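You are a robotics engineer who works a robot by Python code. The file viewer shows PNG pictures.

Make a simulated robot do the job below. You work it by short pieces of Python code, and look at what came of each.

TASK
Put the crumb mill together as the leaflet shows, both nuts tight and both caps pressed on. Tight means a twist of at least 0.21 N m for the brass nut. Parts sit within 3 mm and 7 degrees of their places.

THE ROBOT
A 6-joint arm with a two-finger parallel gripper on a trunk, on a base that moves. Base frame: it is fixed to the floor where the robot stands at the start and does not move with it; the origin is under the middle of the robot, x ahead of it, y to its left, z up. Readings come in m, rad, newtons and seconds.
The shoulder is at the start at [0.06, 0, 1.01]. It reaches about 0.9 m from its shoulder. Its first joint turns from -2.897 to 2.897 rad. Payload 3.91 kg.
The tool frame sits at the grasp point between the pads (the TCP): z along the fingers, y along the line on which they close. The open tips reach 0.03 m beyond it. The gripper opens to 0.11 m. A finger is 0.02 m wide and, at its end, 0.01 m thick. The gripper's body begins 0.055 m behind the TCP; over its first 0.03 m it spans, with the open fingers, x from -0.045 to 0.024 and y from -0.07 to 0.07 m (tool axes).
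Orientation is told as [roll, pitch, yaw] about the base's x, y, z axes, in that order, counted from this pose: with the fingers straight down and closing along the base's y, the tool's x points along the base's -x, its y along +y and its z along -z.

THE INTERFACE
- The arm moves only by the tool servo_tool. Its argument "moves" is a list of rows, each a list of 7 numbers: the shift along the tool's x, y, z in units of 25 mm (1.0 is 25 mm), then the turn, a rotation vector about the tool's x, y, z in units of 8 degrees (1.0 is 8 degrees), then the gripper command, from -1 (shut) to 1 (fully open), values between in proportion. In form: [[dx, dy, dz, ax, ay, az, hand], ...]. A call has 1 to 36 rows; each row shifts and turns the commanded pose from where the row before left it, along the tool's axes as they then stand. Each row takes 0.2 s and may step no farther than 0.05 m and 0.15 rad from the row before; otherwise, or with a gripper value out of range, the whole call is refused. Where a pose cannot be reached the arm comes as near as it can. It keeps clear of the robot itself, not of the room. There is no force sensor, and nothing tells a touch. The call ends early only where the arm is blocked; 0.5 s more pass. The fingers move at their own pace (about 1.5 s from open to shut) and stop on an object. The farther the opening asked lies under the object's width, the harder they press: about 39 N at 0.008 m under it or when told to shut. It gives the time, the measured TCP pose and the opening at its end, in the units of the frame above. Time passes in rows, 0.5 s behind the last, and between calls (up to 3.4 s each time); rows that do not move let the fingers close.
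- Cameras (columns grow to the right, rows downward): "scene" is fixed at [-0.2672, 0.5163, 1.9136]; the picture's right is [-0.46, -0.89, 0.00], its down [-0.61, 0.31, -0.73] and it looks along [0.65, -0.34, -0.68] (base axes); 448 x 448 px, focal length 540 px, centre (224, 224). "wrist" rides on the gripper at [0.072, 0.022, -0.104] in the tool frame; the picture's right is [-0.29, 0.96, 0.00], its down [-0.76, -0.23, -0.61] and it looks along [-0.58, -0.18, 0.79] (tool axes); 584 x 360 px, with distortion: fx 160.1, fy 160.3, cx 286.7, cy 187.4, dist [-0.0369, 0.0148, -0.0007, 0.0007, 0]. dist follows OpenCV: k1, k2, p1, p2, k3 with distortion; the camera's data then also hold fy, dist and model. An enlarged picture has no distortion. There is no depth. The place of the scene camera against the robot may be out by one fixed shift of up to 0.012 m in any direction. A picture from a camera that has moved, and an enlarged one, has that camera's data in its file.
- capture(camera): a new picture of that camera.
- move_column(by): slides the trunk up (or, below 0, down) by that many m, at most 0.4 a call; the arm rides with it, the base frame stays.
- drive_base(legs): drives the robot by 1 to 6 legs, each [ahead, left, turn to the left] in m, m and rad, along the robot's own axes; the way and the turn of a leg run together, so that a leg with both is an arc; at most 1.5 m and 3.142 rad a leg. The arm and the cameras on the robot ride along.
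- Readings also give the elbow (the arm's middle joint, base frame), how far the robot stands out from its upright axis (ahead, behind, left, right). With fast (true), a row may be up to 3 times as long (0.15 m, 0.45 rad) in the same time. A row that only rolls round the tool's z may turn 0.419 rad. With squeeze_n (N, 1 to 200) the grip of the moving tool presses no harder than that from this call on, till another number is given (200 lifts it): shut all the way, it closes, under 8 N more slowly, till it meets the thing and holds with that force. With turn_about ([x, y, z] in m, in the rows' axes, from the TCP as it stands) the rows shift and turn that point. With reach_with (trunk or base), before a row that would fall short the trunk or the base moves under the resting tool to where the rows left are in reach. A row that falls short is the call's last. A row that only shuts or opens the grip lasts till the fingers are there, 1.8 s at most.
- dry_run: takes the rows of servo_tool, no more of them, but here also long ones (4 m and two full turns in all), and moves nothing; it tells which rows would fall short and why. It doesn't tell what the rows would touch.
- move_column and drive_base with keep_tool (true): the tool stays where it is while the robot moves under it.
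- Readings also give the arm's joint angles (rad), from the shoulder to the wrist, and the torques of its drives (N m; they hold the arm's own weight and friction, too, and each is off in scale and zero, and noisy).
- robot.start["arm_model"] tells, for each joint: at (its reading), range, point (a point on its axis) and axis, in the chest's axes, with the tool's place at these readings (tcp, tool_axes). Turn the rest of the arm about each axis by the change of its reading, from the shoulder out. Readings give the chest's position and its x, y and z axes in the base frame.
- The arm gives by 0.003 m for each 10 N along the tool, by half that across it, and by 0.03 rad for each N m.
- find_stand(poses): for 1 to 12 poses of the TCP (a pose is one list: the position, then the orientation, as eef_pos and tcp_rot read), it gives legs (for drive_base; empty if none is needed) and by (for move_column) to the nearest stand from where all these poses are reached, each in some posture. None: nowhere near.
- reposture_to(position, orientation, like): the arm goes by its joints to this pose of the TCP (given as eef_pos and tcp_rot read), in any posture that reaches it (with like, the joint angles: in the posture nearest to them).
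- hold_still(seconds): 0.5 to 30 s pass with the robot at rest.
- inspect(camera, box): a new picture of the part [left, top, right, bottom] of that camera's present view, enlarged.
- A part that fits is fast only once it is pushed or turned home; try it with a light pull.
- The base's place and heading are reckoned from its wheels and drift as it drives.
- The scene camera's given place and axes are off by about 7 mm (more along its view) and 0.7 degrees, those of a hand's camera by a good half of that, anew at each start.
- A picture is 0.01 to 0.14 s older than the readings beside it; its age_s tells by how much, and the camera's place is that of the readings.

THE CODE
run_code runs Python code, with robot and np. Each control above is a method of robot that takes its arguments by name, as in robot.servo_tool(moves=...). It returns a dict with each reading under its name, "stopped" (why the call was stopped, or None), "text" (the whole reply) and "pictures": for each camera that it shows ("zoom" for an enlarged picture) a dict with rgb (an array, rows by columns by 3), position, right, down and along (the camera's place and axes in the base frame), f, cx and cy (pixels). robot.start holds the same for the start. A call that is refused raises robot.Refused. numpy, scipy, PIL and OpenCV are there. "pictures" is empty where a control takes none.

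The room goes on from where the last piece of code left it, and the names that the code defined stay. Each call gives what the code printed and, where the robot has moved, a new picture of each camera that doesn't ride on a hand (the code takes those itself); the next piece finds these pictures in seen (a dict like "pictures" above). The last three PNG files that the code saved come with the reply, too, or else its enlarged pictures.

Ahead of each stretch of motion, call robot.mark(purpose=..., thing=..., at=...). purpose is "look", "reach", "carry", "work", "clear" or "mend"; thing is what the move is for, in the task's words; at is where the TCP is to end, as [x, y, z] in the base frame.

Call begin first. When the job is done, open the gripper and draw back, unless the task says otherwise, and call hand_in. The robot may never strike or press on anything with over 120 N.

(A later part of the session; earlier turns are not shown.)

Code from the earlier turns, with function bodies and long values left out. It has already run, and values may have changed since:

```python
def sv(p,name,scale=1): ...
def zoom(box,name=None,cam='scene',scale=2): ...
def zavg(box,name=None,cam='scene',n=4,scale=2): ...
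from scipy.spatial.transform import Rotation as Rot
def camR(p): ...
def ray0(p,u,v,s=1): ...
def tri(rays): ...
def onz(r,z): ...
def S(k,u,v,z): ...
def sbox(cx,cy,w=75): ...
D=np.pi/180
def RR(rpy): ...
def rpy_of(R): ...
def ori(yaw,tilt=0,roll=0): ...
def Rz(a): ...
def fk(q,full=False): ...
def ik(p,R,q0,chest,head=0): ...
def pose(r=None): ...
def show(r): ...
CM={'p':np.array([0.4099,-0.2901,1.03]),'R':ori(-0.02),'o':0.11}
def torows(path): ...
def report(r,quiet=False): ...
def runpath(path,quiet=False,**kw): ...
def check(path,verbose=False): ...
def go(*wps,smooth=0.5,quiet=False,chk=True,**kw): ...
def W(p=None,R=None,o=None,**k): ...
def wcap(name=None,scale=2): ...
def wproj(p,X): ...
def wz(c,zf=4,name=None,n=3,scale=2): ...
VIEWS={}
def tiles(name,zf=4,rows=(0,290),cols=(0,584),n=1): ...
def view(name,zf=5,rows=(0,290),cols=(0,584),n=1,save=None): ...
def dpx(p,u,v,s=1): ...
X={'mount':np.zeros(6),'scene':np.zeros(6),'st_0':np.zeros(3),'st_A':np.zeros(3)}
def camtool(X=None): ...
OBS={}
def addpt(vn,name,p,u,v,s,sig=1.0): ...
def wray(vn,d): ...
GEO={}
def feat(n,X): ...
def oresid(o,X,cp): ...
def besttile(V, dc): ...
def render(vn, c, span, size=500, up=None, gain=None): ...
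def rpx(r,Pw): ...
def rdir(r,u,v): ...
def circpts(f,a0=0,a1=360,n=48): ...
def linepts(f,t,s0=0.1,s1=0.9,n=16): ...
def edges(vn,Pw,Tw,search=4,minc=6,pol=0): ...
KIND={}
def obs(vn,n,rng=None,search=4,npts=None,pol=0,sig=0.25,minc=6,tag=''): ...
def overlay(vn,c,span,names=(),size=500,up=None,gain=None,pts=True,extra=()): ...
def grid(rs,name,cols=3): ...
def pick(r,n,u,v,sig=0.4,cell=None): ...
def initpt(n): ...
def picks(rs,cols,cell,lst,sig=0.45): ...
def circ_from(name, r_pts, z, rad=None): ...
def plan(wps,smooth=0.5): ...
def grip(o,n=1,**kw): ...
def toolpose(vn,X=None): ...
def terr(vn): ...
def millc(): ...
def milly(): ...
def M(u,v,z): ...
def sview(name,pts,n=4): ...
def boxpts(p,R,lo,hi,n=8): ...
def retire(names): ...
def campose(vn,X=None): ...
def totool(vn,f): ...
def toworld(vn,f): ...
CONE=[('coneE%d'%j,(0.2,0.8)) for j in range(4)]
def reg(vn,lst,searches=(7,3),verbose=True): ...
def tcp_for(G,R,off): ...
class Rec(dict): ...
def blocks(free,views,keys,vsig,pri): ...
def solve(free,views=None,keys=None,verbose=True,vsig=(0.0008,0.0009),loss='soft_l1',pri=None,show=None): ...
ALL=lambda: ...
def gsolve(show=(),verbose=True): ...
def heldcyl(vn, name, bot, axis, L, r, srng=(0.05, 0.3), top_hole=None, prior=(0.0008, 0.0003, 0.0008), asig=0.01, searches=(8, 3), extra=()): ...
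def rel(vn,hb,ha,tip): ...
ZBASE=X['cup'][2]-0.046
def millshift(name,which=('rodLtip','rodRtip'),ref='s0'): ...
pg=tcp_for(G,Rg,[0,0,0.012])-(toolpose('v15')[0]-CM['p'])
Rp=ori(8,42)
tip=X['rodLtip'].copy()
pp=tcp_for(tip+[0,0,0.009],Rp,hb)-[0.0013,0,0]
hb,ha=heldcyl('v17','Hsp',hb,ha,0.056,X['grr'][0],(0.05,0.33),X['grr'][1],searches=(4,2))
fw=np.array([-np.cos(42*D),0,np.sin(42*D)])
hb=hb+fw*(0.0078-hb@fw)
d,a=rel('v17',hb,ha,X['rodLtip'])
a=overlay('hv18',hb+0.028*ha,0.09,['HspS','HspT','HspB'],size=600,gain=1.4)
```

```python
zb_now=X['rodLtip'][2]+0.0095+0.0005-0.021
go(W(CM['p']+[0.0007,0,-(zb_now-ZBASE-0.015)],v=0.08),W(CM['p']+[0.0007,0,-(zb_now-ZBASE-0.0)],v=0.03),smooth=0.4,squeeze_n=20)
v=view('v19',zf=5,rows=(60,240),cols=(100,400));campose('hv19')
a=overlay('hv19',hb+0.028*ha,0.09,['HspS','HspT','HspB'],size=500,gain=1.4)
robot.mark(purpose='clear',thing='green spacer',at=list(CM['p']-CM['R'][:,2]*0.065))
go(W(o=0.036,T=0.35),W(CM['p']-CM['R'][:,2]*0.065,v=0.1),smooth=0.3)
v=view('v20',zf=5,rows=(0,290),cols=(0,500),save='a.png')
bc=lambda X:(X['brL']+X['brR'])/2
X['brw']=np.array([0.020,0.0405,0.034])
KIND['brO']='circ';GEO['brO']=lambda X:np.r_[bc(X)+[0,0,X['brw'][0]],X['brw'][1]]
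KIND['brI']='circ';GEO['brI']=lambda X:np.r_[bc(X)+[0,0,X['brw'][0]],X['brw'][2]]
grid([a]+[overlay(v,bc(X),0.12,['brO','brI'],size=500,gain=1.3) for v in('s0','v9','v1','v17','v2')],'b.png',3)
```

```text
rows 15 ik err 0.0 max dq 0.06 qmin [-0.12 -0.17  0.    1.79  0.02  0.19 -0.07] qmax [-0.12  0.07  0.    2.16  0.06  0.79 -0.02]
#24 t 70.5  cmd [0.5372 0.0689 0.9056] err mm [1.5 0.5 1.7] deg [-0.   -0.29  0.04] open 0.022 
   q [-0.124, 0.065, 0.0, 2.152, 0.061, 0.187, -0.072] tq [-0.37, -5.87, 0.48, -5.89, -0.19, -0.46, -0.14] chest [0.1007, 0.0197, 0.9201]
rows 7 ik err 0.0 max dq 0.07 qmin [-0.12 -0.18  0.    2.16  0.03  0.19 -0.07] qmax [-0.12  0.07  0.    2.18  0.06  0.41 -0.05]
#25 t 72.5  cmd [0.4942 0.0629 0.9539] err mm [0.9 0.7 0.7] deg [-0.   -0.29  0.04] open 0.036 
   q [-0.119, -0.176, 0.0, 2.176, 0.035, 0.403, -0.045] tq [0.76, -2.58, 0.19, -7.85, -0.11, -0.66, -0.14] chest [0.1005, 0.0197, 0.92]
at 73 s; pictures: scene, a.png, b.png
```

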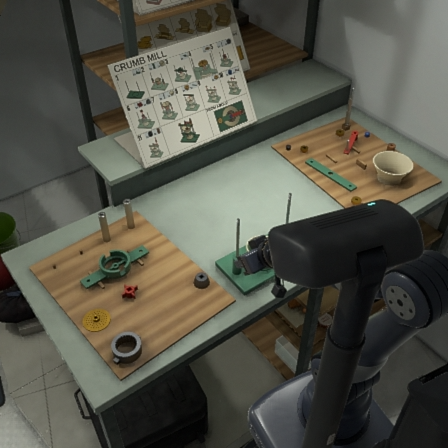

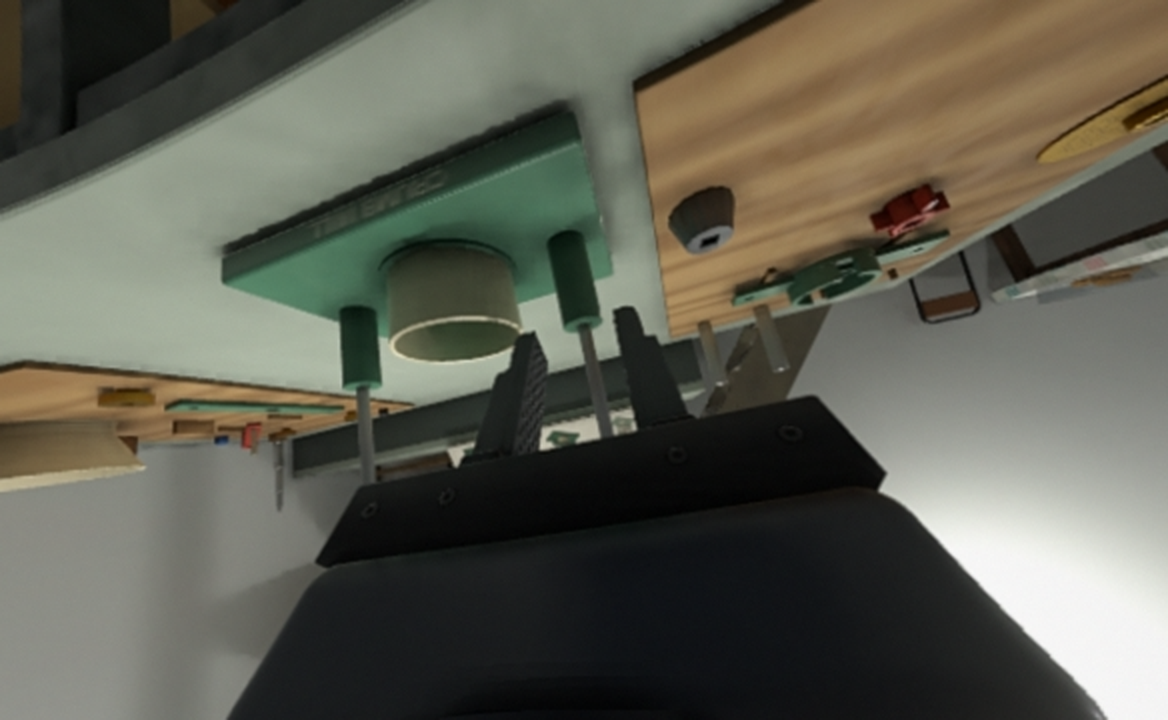

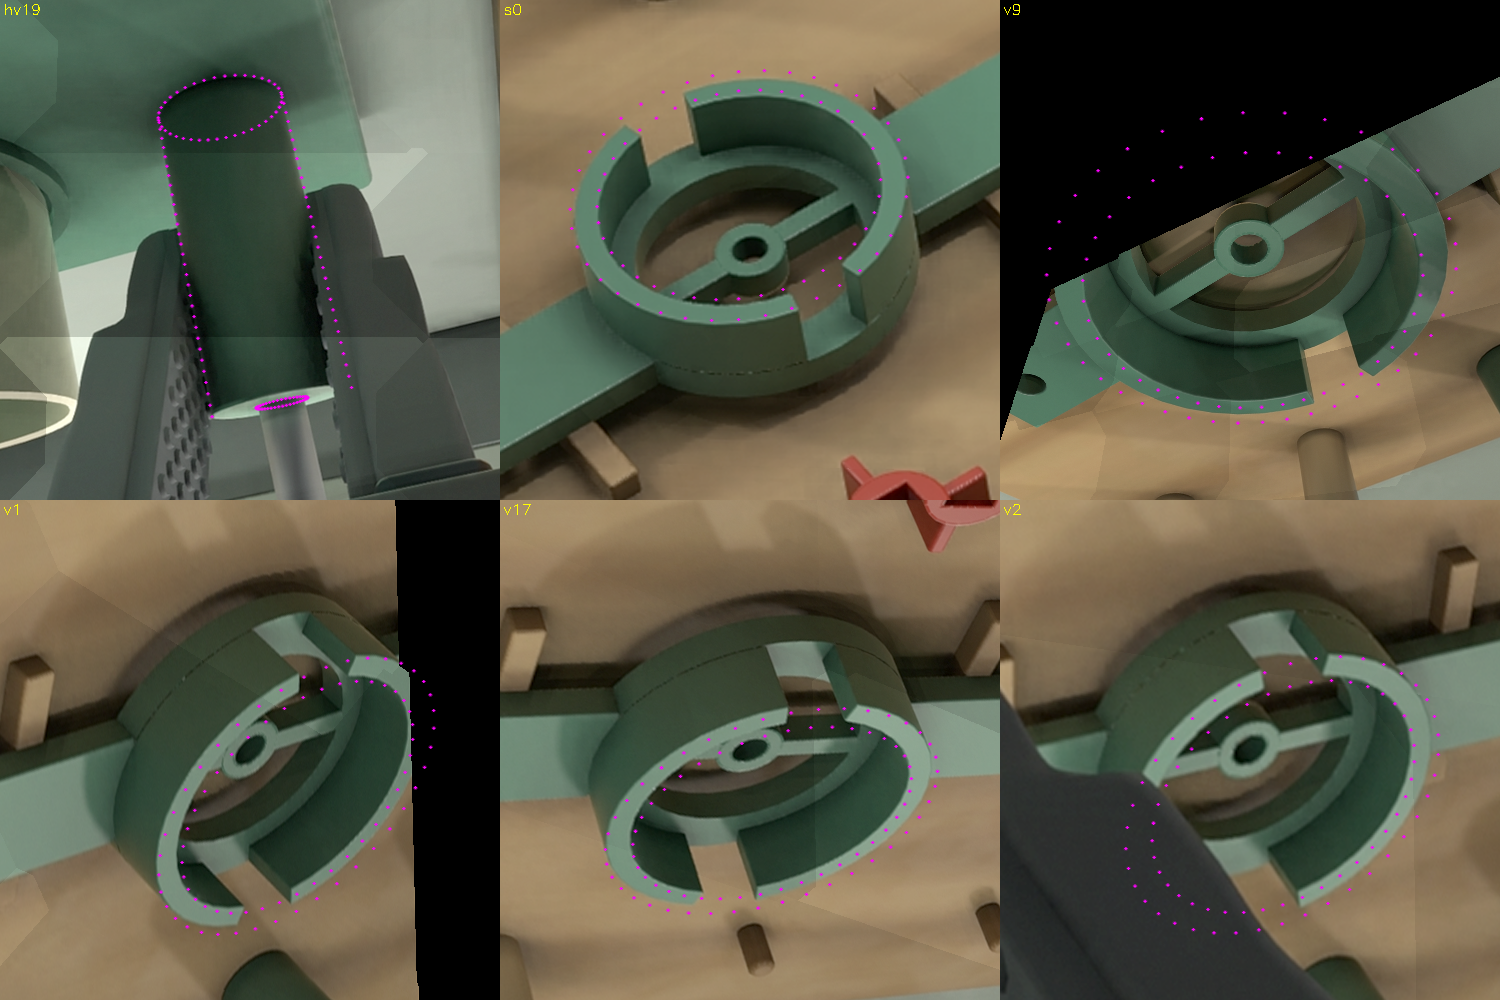

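```python
X['brw']=np.array([0.0178,0.0395,0.034])
for s in(4,2):
    for v in('s0','v9','v17'):
        for i,rg in enumerate([(35,175),(215,355)]):
            obs(v,'brO',rg,search=s,npts=14,tag=str(i),sig=0.4);obs(v,'brI',rg,search=s,npts=14,tag=str(i),sig=0.4)
    solve(['brw'],pri={},verbose=s==2)
X['svd']=np.array([0.003,0.033,0.008]) # disc top above board, disc radius, hub radius
KIND['svD']='circ';GEO['svD']=lambda X:np.r_[X['sieve'][:2],X['bdNR'][2]+X['svd'][0],X['svd'][1]]
KIND['svH']='circ';GEO['svH']=lambda X:np.r_[X['sieve'],X['svd'][2]]
X['ring']=np.array([0.447,0.402,0.88,0.033]);KIND['ring']='circ'
rs=[overlay(v,X['sieve'],0.09,['svD','svH'],size=500) for v in('s0','v3','v2')]+[overlay(v,X['ring'],0.11,['ring'],size=500,gain=1.4) for v in('s0','v3','v2')]
grid(rs,'a.png',3)
X['vw_v20']=np.zeros(6)
grid([overlay(v,X['cup'],0.11,['cup'],size=500) for v in('v8','v17','v20','v14','v13','v11')],'b.png',3)
```

```text
brw [17.94 39.73 34.04] +- [0.02 0.02 0.03]
cost 38.2 n 151 bad: {('v9', 'brO0'): 2.1, ('v9', 'brI0'): 2.1, ('v9', 'brO1'): 1.4}
at 73 s; pictures: a.png, b.png
```

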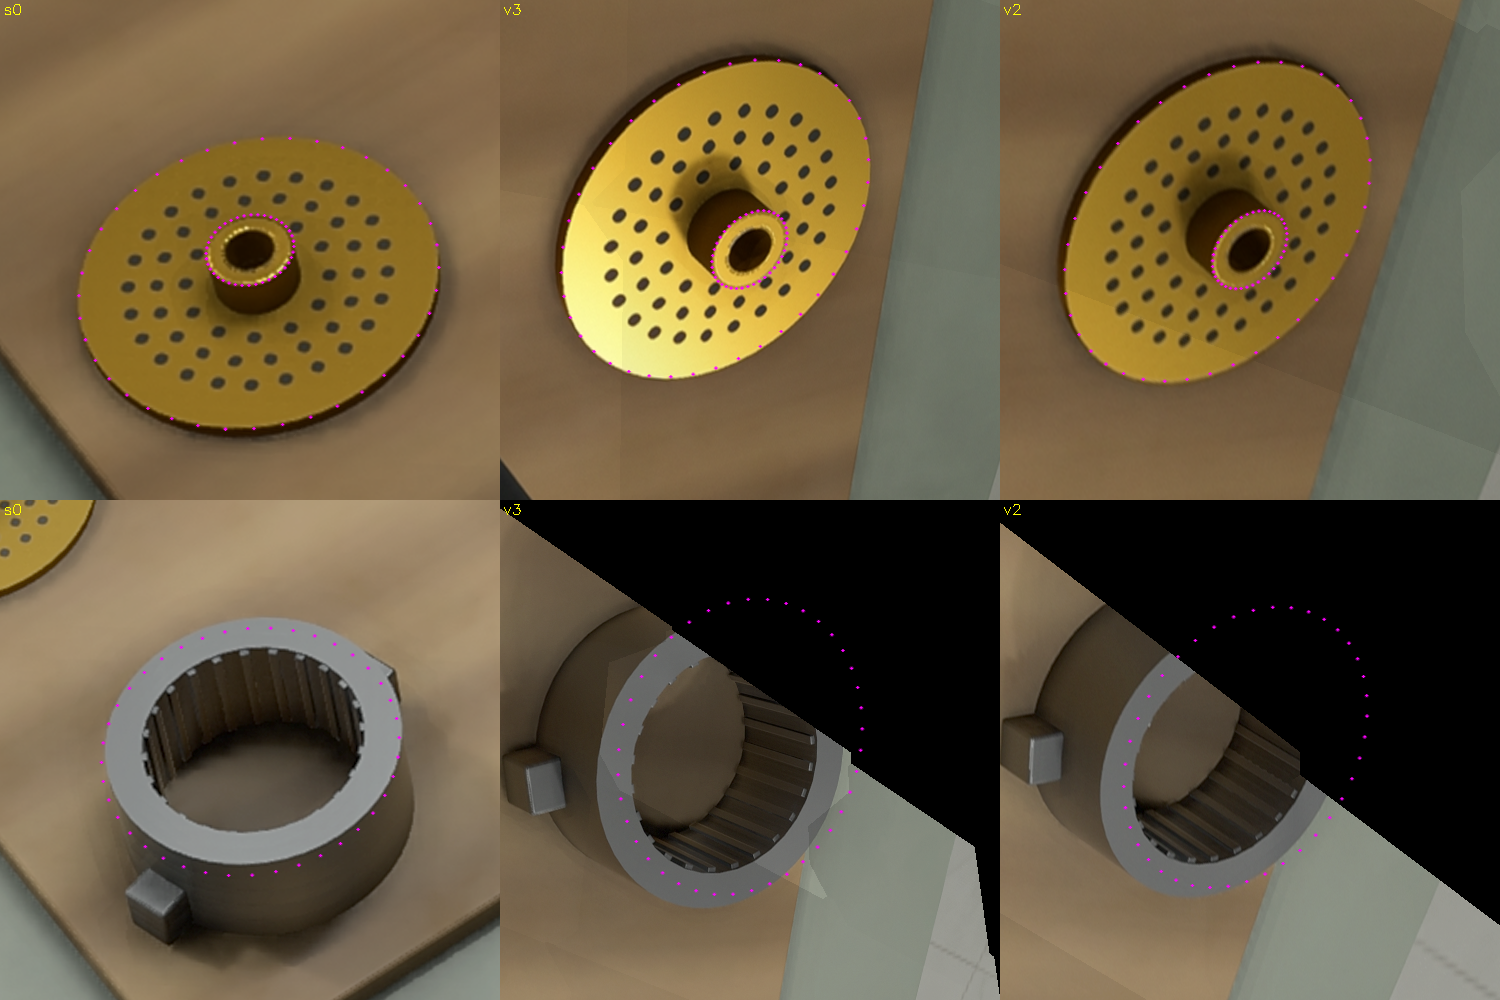

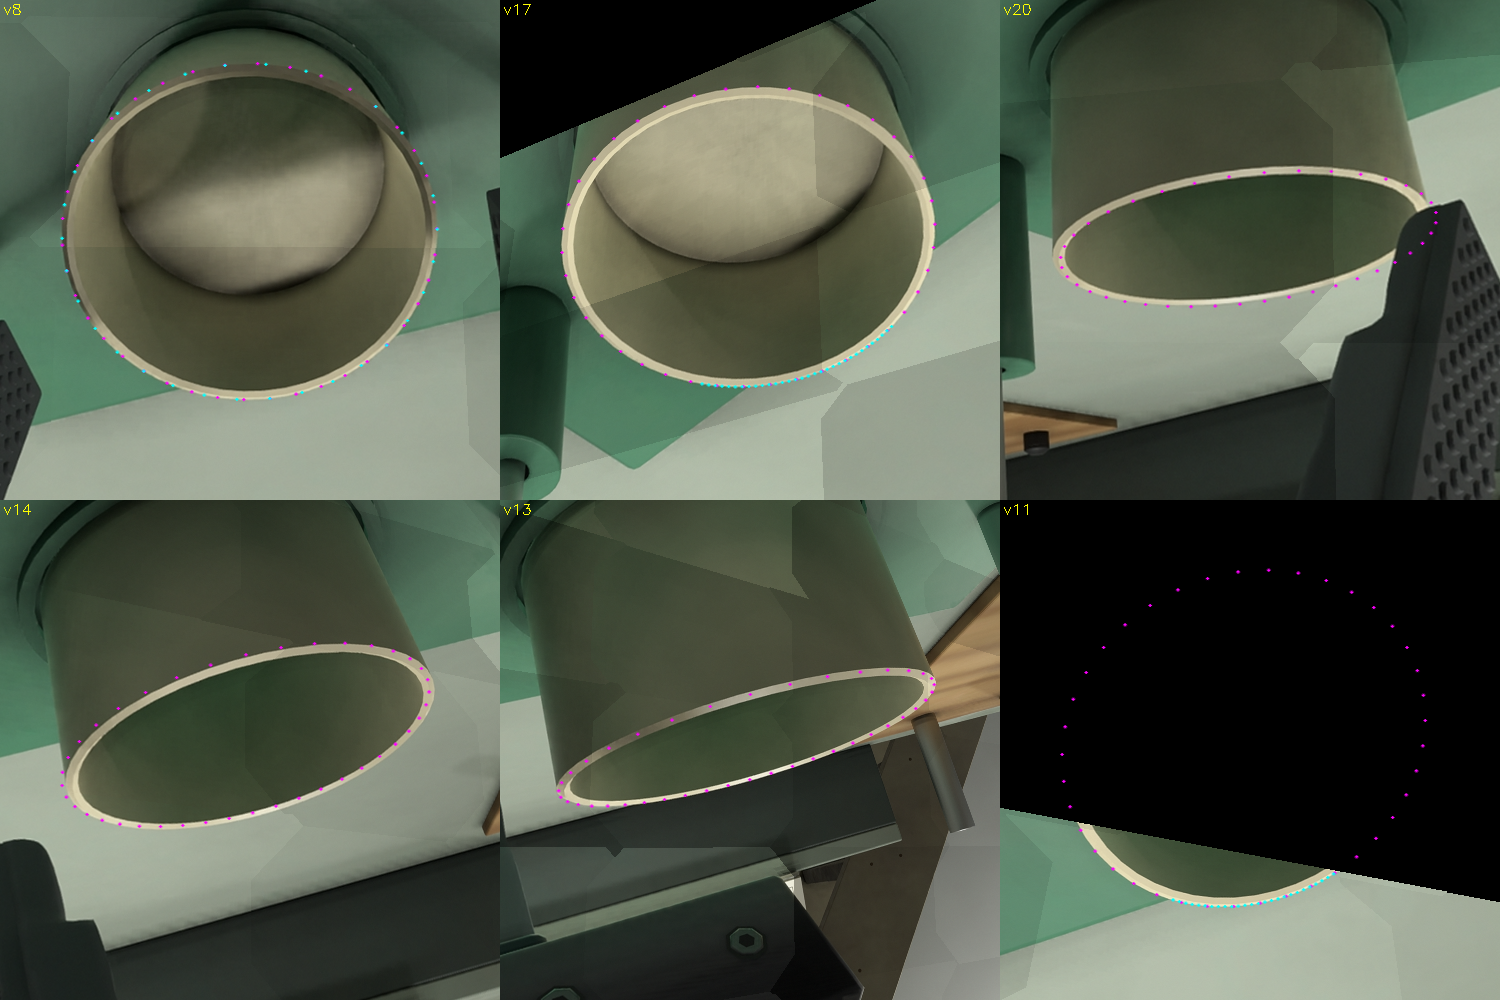

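```python
circ_from('ring',[(rs[3],[(105,745),(262,617),(402,730),(240,864)]),(rs[4],[(597,780),(705,908),(640,668)]),(rs[5],[(1101,795),(1190,897),(1140,690)])],0.88)
X.pop('vw_v20')
solve(['ring'],pri={},verbose=False)
obs('s0','ring',search=2)
for v in('v2','v3'): obs(v,'ring',(-110,40),search=2)
for v in('s0','v2','v3'): obs(v,'svD',search=2)
solve(['ring','svd'],pri={})
for k in [k for k in OBS if k[0]=='v9' and k[1].startswith(('brO','brI'))]: del OBS[k]
_=gsolve(['mount','rodLtip','rodRtip','bdNR','brL','brR','cmdoff_A','cup','ring','sieve','svd','brw']);print(camtool())
ZB=X['bdNR'][2];ZBASE=X['cup'][2]-0.046
b=bc(X);db=X['brR']-X['brL'];yb=np.arctan2(db[0],-db[1])/D;print(b,yb,np.linalg.norm(db),np.linalg.norm(X['rodLtip']-X['rodRtip']),milly()/D)
Rg=ori(yb);pg=np.r_[b[:2],b[2]+0.0325]-X['cmdoff_A']
robot.mark(purpose='reach',thing='bridge',at=list(pg))
go(W(M(-0.065,0.16,0.975),ori(12,32),o=0.098),W(M(0.08,0.31,0.985),ori(yb,10)),W(pg+[0,0,0.065],Rg),W(pg+[0,0,0.035],v=0.1))
v=view('v21',zf=5,rows=(0,270),cols=(60,584),save='a.png');terr('v21')
grid([overlay('v21',b,0.22,['brO','brI','brLH','brRH'],size=900,gain=1.3)],'b.png',1)
```

```text
ring [451.41 400.17 877.36  33.02] +- [0.05 0.05 0.08 0.03]
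svd [ 3.42 32.99  8.  ] +- [  0.05   0.03 300.  ]
cost 15.8 n 192 bad: {}
mount [-3.2  -3.29 -2.24  1.14  2.13  0.36] +- [0.27 0.48 0.53 0.48 0.67 0.55]
rodRtip [ 571.24  -87.58 1045.22] +- [0.53 0.43 0.64]
bdNR [474.48 109.72 847.69] +- [0.65 0.6  1.06]
sieve [566.58 438.26 859.83] +- [0.53 0.5  0.74]
rodLtip [ 545.47   70.25 1045.36] +- [0.48 0.38 0.63]
brR [722.84 267.65 863.94] +- [0.56 0.43 0.72]
brL [683.17 422.57 863.66] +- [0.56 0.49 0.72]
cup [558.01  -8.64 905.98  40.92] +- [0.52 0.4  0.77 0.1 ]
cmdoff_A [ 0.83 -0.01  0.02] +- [0.41 0.41 0.42]
brw [17.9  39.77 34.02] +- [0.1  0.06 0.06]
svd [ 3.12 33.    8.  ] +- [  0.8    0.04 300.  ]
ring [451.56 400.16 876.92  33.01] +- [0.49 0.49 0.71 0.05]
cost 132.2 n 2022 bad: {('v11', 'rodRtip'): 2.0}
(array([ 0.0767,  0.0201, -0.1038]), array([[-0.2891, -0.7597, -0.5824],
       [ 0.9573, -0.2313, -0.1734],
       [-0.003 , -0.6077,  0.7942]]))
[0.703  0.3451 0.8638] 14.359709762135655 0.15991582733145698 0.159922931852581 9.275865049231287
rows 16 ik err 0.0 max dq 0.22 qmin [-0.61 -0.19  0.    0.43 -0.19  0.44  0.01] qmax [-0.15  1.02  0.    2.17  0.    1.7   0.4 ]
#26 t 76.9  cmd [0.7022 0.3451 0.9313] err mm [0.4 0.6 0.4] deg [-0.04 -0.07  0.02] open 0.0982 
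   q [-0.539, 1.018, 0.0, 0.461, -0.002, 1.662, 0.291] tq [-0.02, -24.81, 0.62, -7.37, -0.11, -0.03, -0.1] chest [0.1016, 0.0203, 0.9198]
v21 tool [0.7023 0.3453 0.9315] -cmd mm [0.14 0.21 0.19] deg [-0.1   0.1  -0.02]
at 77 s; pictures: scene, a.png, b.png
```

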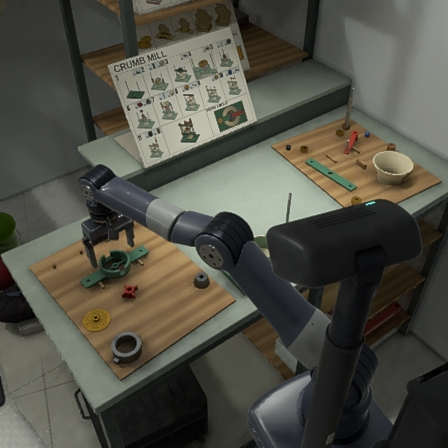

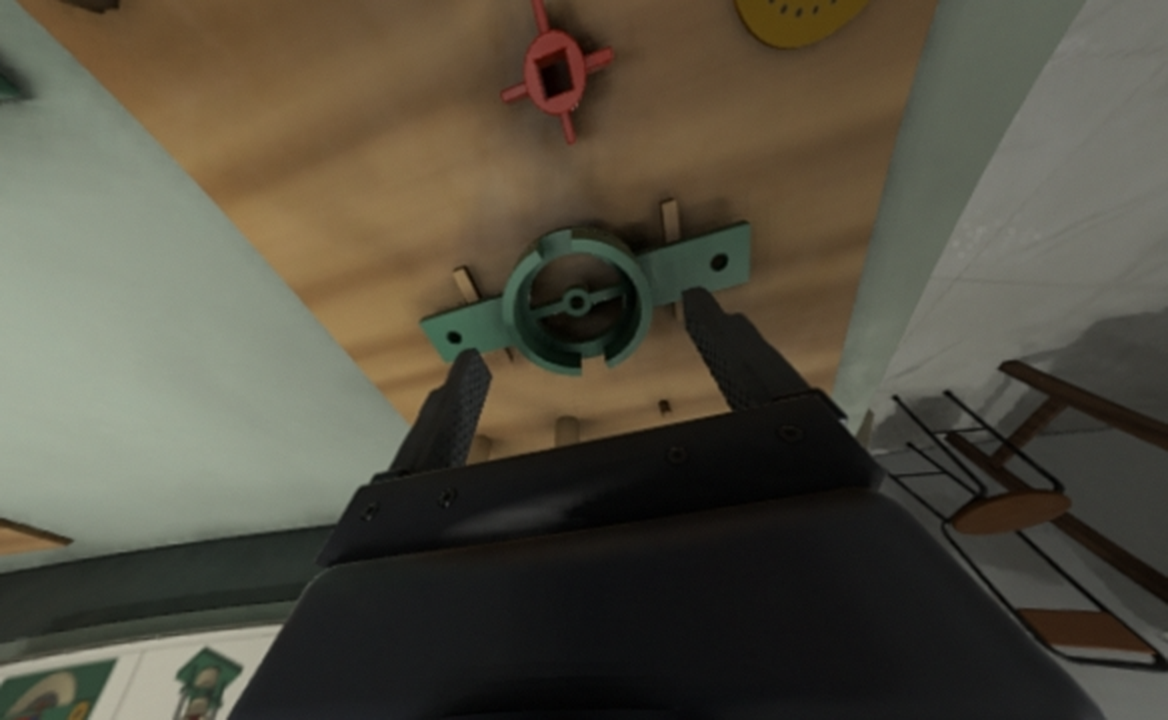

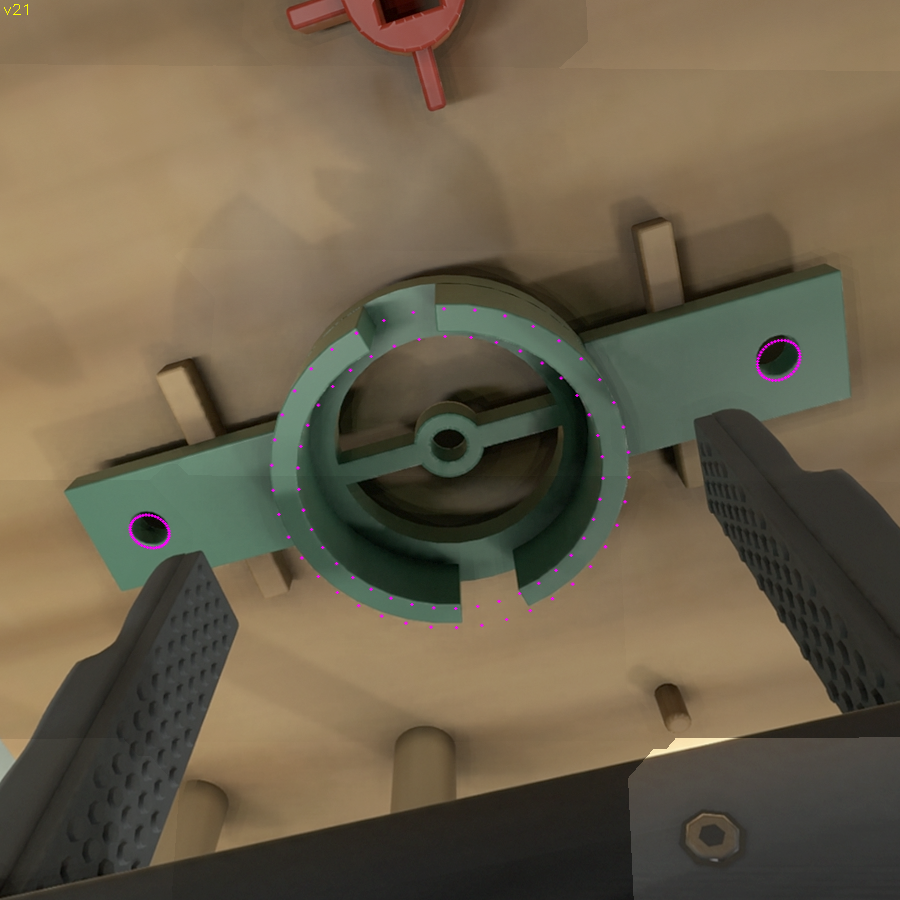

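```python
reg('v21',[('brLH',None,dict(npts=20,sig=0.4)),('brRH',None,dict(npts=20,sig=0.4)),('brO',(35,175),dict(npts=14,sig=0.5)),('svD',(-80,20),dict(npts=14,sig=0.5))],searches=(8,3))
pg=np.r_[b[:2],b[2]+0.0325]-(toolpose('v21')[0]-CM['p'])
go(W(pg,v=0.06))
grip(0.070,squeeze_n=35)
v=view('v22',zf=6,rows=(100,240),cols=(160,430),save='a.png');terr('v22')
def heldbar(vn,name,c0,ang0,half=0.08,r=0.00485,extra=None,searches=(8,3),psig=(0.002,0.0004,0.0006,0.02,0.003,0.005),rng=None):
    # bar in tool frame: centre of top face, turn about z, tilt about x, tilt about y ; long axis = tool y
    h='h'+vn;campose(h);X[name]=np.r_[c0,ang0];x0=X[name].copy()
    Rm=lambda X:Rot.from_rotvec([X[name][4],X[name][5],X[name][3]]).as_matrix()
    GEO[name+'M']=Rm
    for s,sg in(('L',1),('R',-1)):
        KIND[name+s]='circ';GEO[name+s]=(lambda sg:lambda X:np.r_[X[name][:3]+Rm(X)@[0,sg*half,0],r,Rm(X)[:,2]])(sg)
    for n,(dz,rr,rg) in (extra or {}).items():
        KIND[name+n]='circ';GEO[name+n]=(lambda dz,rr:lambda X:np.r_[X[name][:3]+Rm(X)@[0,0,-dz],rr,Rm(X)[:,2]])(dz,rr)
    for k in [k for k,o in OBS.items() if o[2].startswith(name)]: del OBS[k]
    for s in searches:
        for e in 'LR': obs(h,name+e,rng,search=s,npts=20,sig=0.4)
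        for n,(dz,rr,rg) in (extra or {}).items():
            for i,g in enumerate(rg): obs(h,name+n,g,search=s,npts=14,sig=0.5,tag=str(i))
        solve([name],views=[h],pri={'p':lambda X:(X[name]-x0)/psig},verbose=s==searches[-1])
BX={'O':(0.0179,0.03977,[(20,60),(-60,-20),(120,160),(200,240)]),'I':(0.0179,0.03402,[(20,160),(200,340)]),'C':(0,0.0043,[None])}
c0=totool('v22',b);print(c0);c0[1]=0
heldbar('v22','Hbr',c0,[0,0,0],extra=BX)
grid([overlay('hv22',X['Hbr'],0.22,['HbrL','HbrR','HbrO','HbrI','HbrC'],size=1000,gain=1.3)],'b.png',1)
```

```text
vw_v21 [ 0.49  0.23  0.3   0.27 -2.41 -1.35] +- [0.2  0.16 0.09 0.72 1.09 0.46]
cost 11.5 n 78 bad: {}
v21 tool [0.7031 0.3455 0.9319] -cmd mm [0.87 0.37 0.67] deg [-0.09 -0.04 -0.1 ]
rows 6 ik err 0.0 max dq 0.03 qmin [-0.54  1.02  0.    0.48  0.    1.56  0.29] qmax [-0.54  1.02  0.    0.56  0.    1.65  0.29]
#27 t 78.4  cmd [0.7021 0.3447 0.8956] err mm [ 1.   1.1 -0.9] deg [-0.04 -0.07  0.02] open 0.0982 
   q [-0.541, 1.025, 0.0, 0.555, -0.002, 1.56, 0.291] tq [-0.05, -25.31, 0.29, -7.88, -0.28, -0.07, -0.1] chest [0.1016, 0.0203, 0.9198]
#28 t 79.3  cmd [0.7021 0.3447 0.8956] err mm [ 1.5  0.8 -1.1] deg [-0.33  0.15 -0.15] open 0.0795 
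   q [-0.539, 1.03, 0.0, 0.548, -0.002, 1.567, 0.291] tq [0.42, -26.17, 0.42, -8.28, -0.28, 0.09, -0.14] chest [0.1017, 0.0204, 0.9198]
v22 tool [0.7023 0.3459 0.895 ] -cmd mm [ 0.19  1.17 -0.66] deg [-0.31  0.27  0.03]
[-0.0006 -0.0008  0.0312]
Hbr [-0.51 -0.05 31.25 -3.39 -2.76  1.59] +- [0.05 0.02 0.06 0.74 0.74 1.48]
cost 66.0 n 144 bad: {('hv22', 'HbrL'): 2.0, ('hv22', 'HbrO1'): 1.7, ('hv22', 'HbrI0'): 1.6}
at 79 s; pictures: scene, a.png, b.png
```

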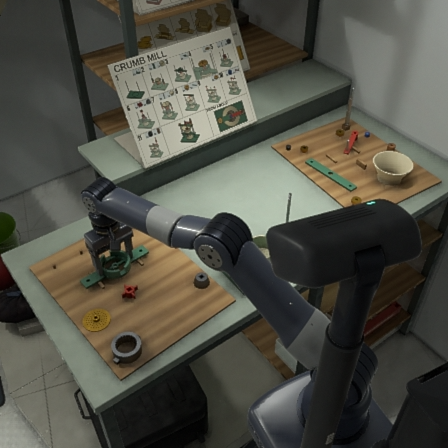

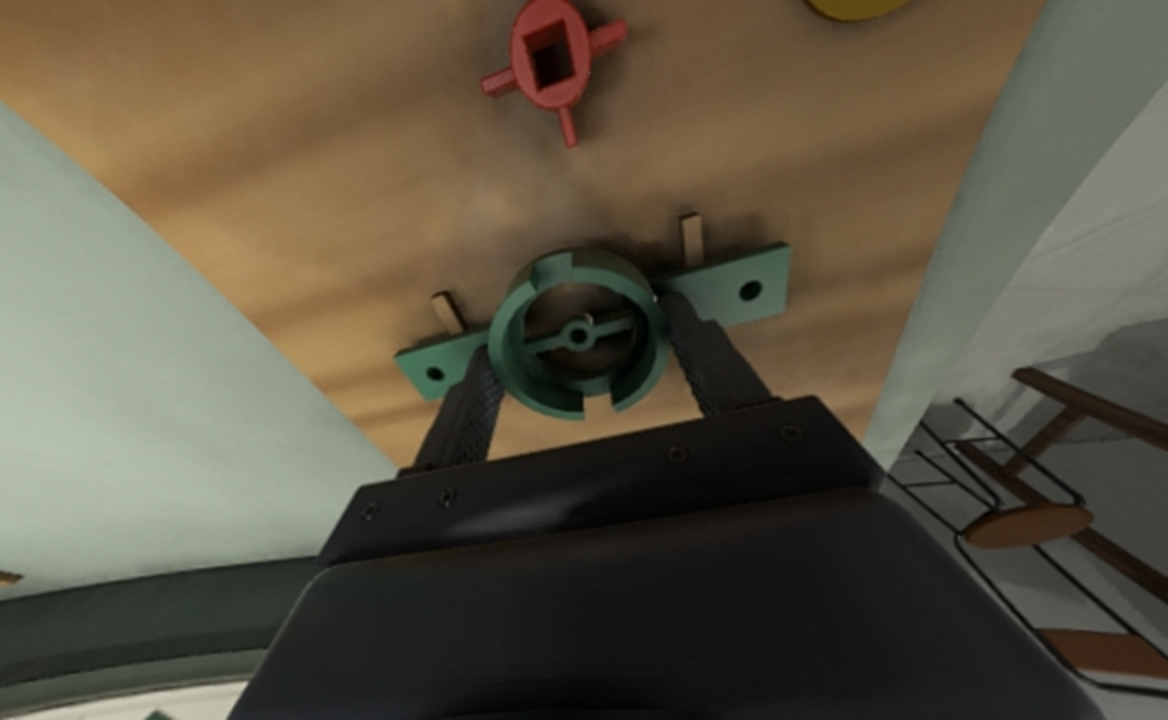

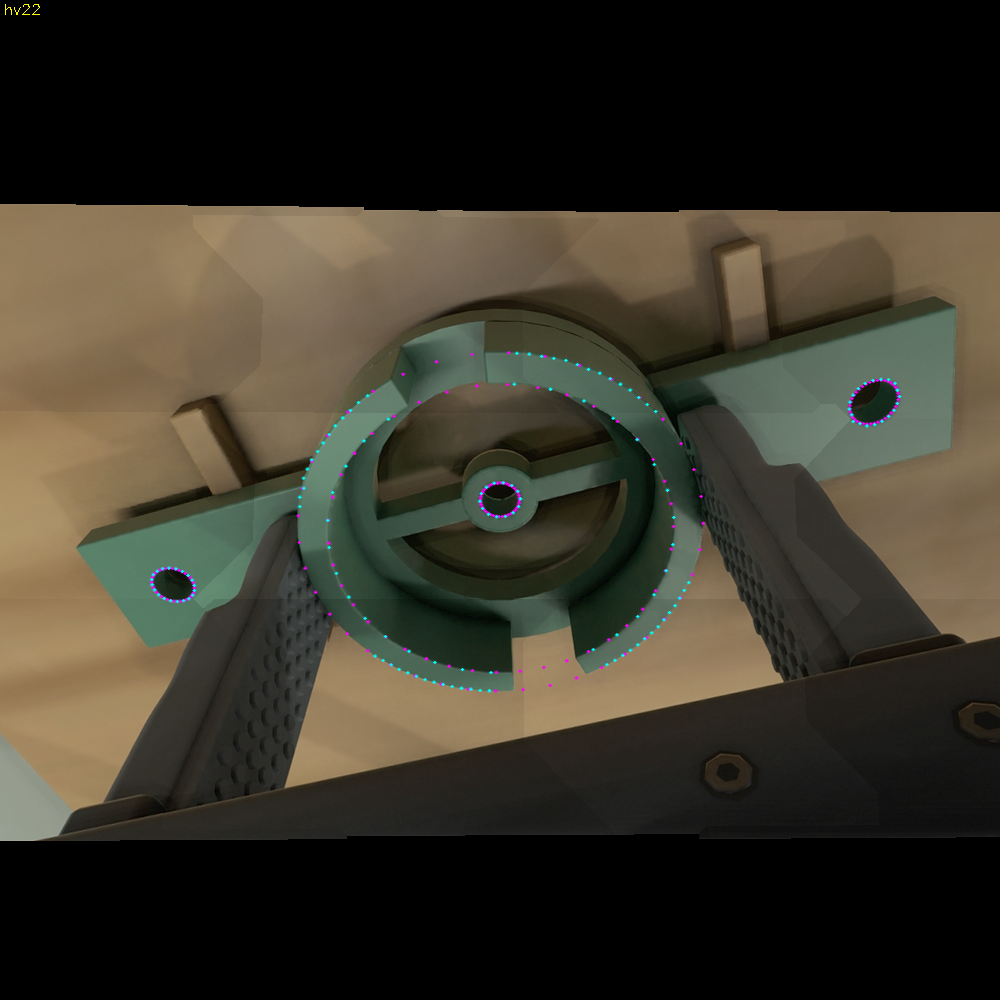

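```python
Rp=ori(milly()/D)@feat('HbrM',X).T;print(rpy_of(Rp)/D)
pp=tcp_for(millc()+[0,0,0.008+0.008],Rp,X['Hbr'][:3])-X['cmdoff_A'];print(pp)
robot.mark(purpose='carry',thing='bridge',at=list(pp-[0,0,0.137]))
go(W(pg+[-0.003,0,0.04],v=0.1),W([0.63,0.27,1.09],ori(12)),W([0.59,0.16,1.12]),W(pp+[0,0,0.025],Rp),W(pp,v=0.05))
v=view('v23',zf=6,rows=(30,250),cols=(150,520),save='a.png');terr('v23')
heldbar('v23','Hbr',X['Hbr'][:3],X['Hbr'][3:],extra=BX,searches=(4,2))
grid([overlay('v23',millc()-[0,0,0.06],0.32,['rodL','rodR','cup'],size=1000,gain=1.3)],'b.png',1)
```

```text
[-0.1578 -0.0916  9.0818]
[ 0.557  -0.0086  1.0925]
rows 21 ik err 0.0 max dq 0.08 qmin [-0.54  0.25  0.    0.52 -0.    1.57 -0.23] qmax [0.07 1.02 0.   1.19 0.   1.85 0.29]
#29 t 84.7  cmd [ 0.557  -0.0086  1.0925] err mm [ 0.  -1.1  0.5] deg [0.38 0.1  0.32] open 0.0795 
   q [0.073, 0.251, 0.0, 1.176, 0.002, 1.714, -0.236] tq [0.05, -12.54, 0.17, -8.83, -0.18, 0.17, -0.15] chest [0.101, 0.0205, 0.9196]
v23 tool [ 0.5572 -0.0073  1.0924] -cmd mm [ 0.29  1.31 -0.12] deg [0.14 0.27 0.29]
Hbr [-0.4  -0.08 31.2  -4.08 -3.88 -5.42] +- [0.05 0.02 0.06 0.64 0.72 1.48]
cost 53.7 n 141 bad: {('hv23', 'HbrI1'): 1.7, ('hv23', 'HbrC0'): 1.6}
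at 85 s; pictures: scene, a.png, b.png
```

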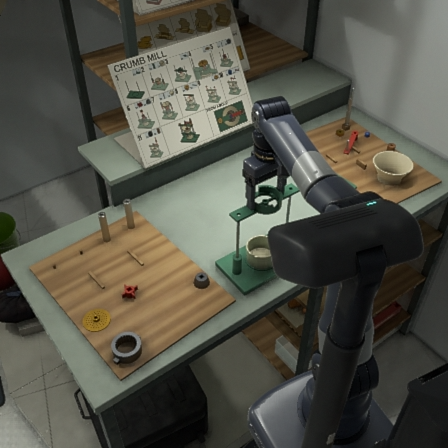

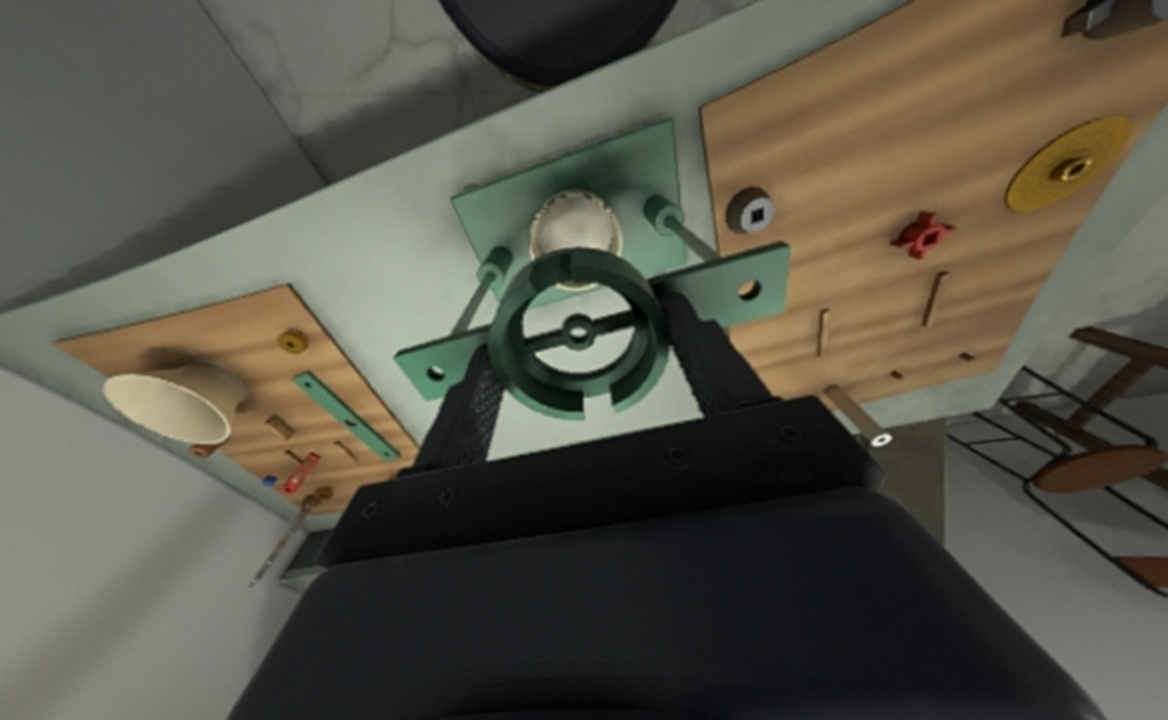

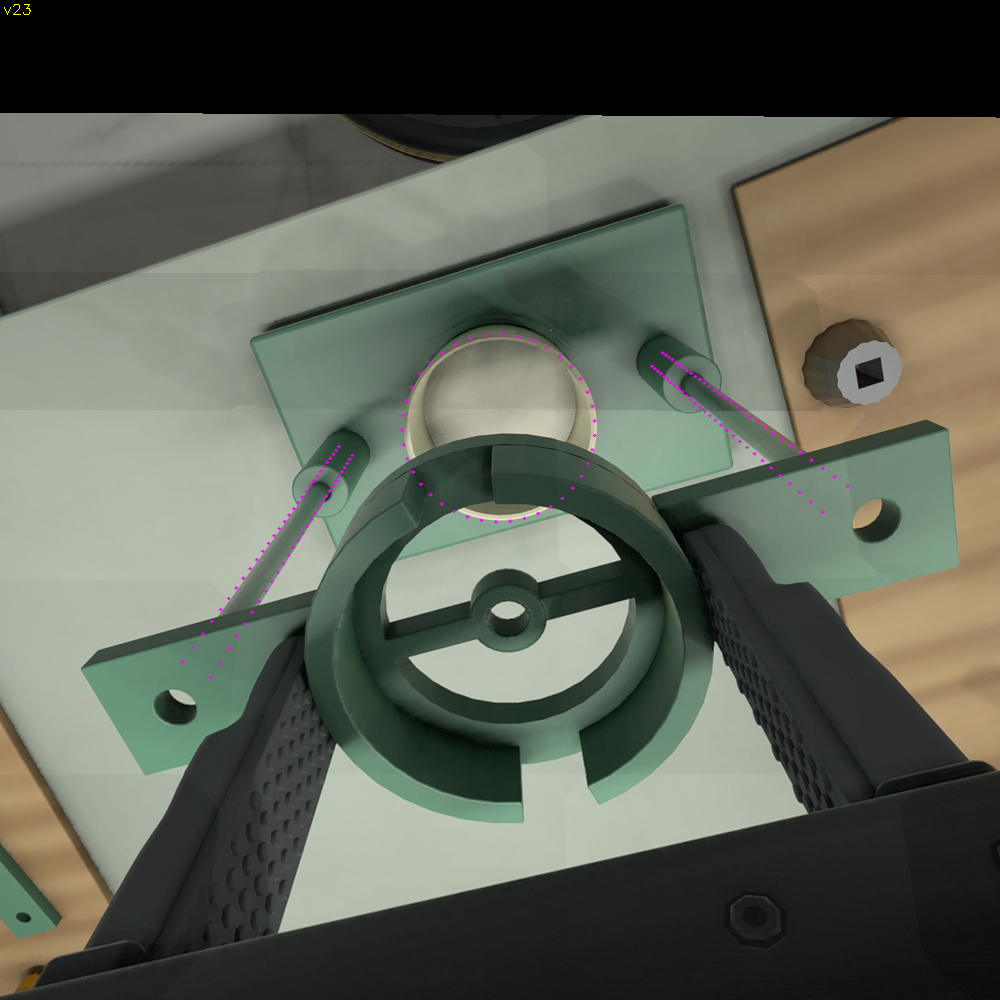

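```python
reg('v23',[('rodL',(0.45,0.85),dict(minc=4)),('rodR',(0.45,0.85),dict(minc=4)),('cup',(120,250)),('svD',None)]+CONE,searches=(6,3))
def barerr(vn,name,th=0.008):
    p,R=toolpose(vn);E=[]
    for s in 'LR':
        f=feat(name+s,X);q=p+R@(f[:3]+th*f[4:7]);E.append(q-X['rod%stip'%s]);print(s,(E[-1]*1000).round(2))
    n=R@feat(name+'M',X)[:,2];print('tilt deg',(n[:2]/D).round(2))
    e=(E[0]+E[1])/2;yaw=-(Rz(-milly())@(E[0]-E[1]))[0]/0.16;print('centre',(e*1000).round(2),'yaw deg',round(yaw/D,2));return e,yaw,n
e,yw,n=barerr('v23','Hbr')
grid([overlay('v23',X['rod%stip'%s]-[0,0,0.06],0.1,['rodL','rodR','cup'],size=600,gain=1.3) for s in 'RL'],'b.png',2)
```

```text
vw_v23 [ 0.31 -1.25  0.64  1.23 -0.23 -0.1 ] +- [0.14 0.11 0.17 0.4  0.52 0.22]
cost 26.4 n 129 bad: {('v23', 'cup'): 2.2}
v23 tool [ 0.5576 -0.0084  1.093 ] -cmd mm [0.63 0.18 0.52] deg [0.21 0.25 0.29]
L [-0.87  0.28  8.92]
R [0.03 0.35 8.19]
tilt deg [0.13 0.33]
centre [-0.42  0.31  8.55] yaw deg 0.33
at 85 s; pictures: b.png
```

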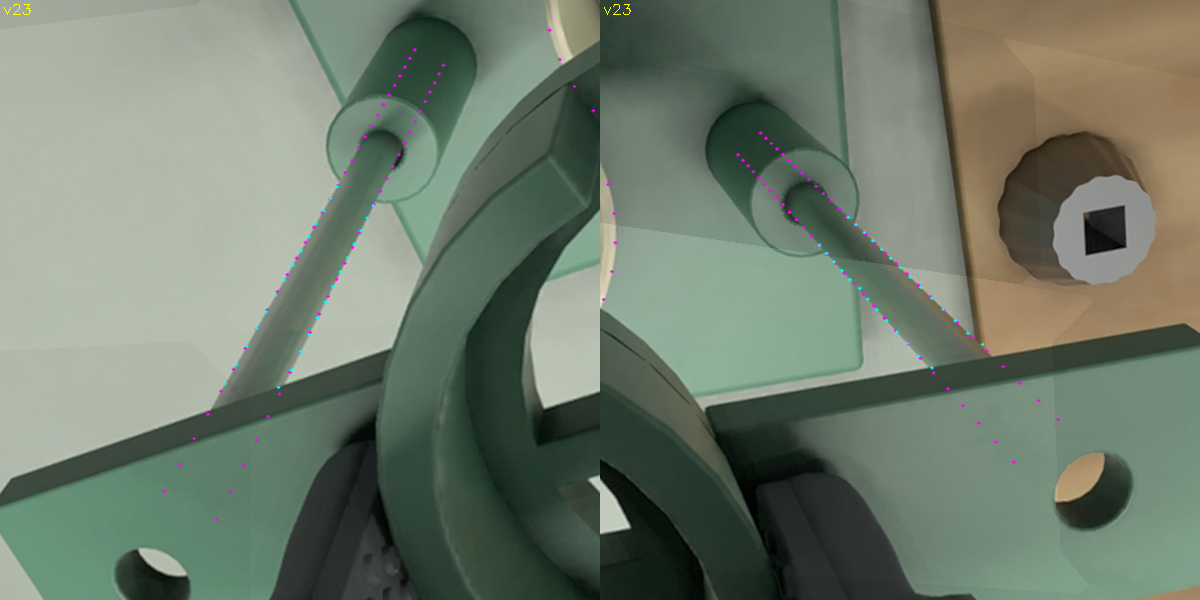

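```python
del OBS[('v23','cup')]
R1=Rz(-yw*0.8)@CM['R']
go(W(CM['p']+[-e[0],-e[1],-0.004],R1,v=0.02),W(CM['p']+[-e[0],-e[1],-0.021],v=0.025),smooth=0.3)
v=view('v24',zf=5,rows=(80,230),cols=(160,430),save='a.png');campose('hv24')
grid([overlay('hv24',X['Hbr'],0.22,['HbrL','HbrR','HbrO','HbrI','HbrC'],size=1000,gain=1.3)],'b.png',1)
```

```text
rows 6 ik err 0.0 max dq 0.01 qmin [ 0.07  0.25  0.    1.19 -0.    1.65 -0.23] qmax [ 0.07  0.25  0.    1.24 -0.    1.71 -0.23]
#30 t 86.0  cmd [ 0.5574 -0.0089  1.0715] err mm [ 0.8  0.9 -0.6] deg [ 0.01 -0.14  0.06] open 0.0795 
   q [0.072, 0.248, 0.0, 1.244, -0.002, 1.644, -0.227] tq [0.73, -12.76, 0.26, -8.3, -0.18, 0.01, -0.23] chest [0.101, 0.0205, 0.9196]
at 86 s; pictures: scene, a.png, b.png
```

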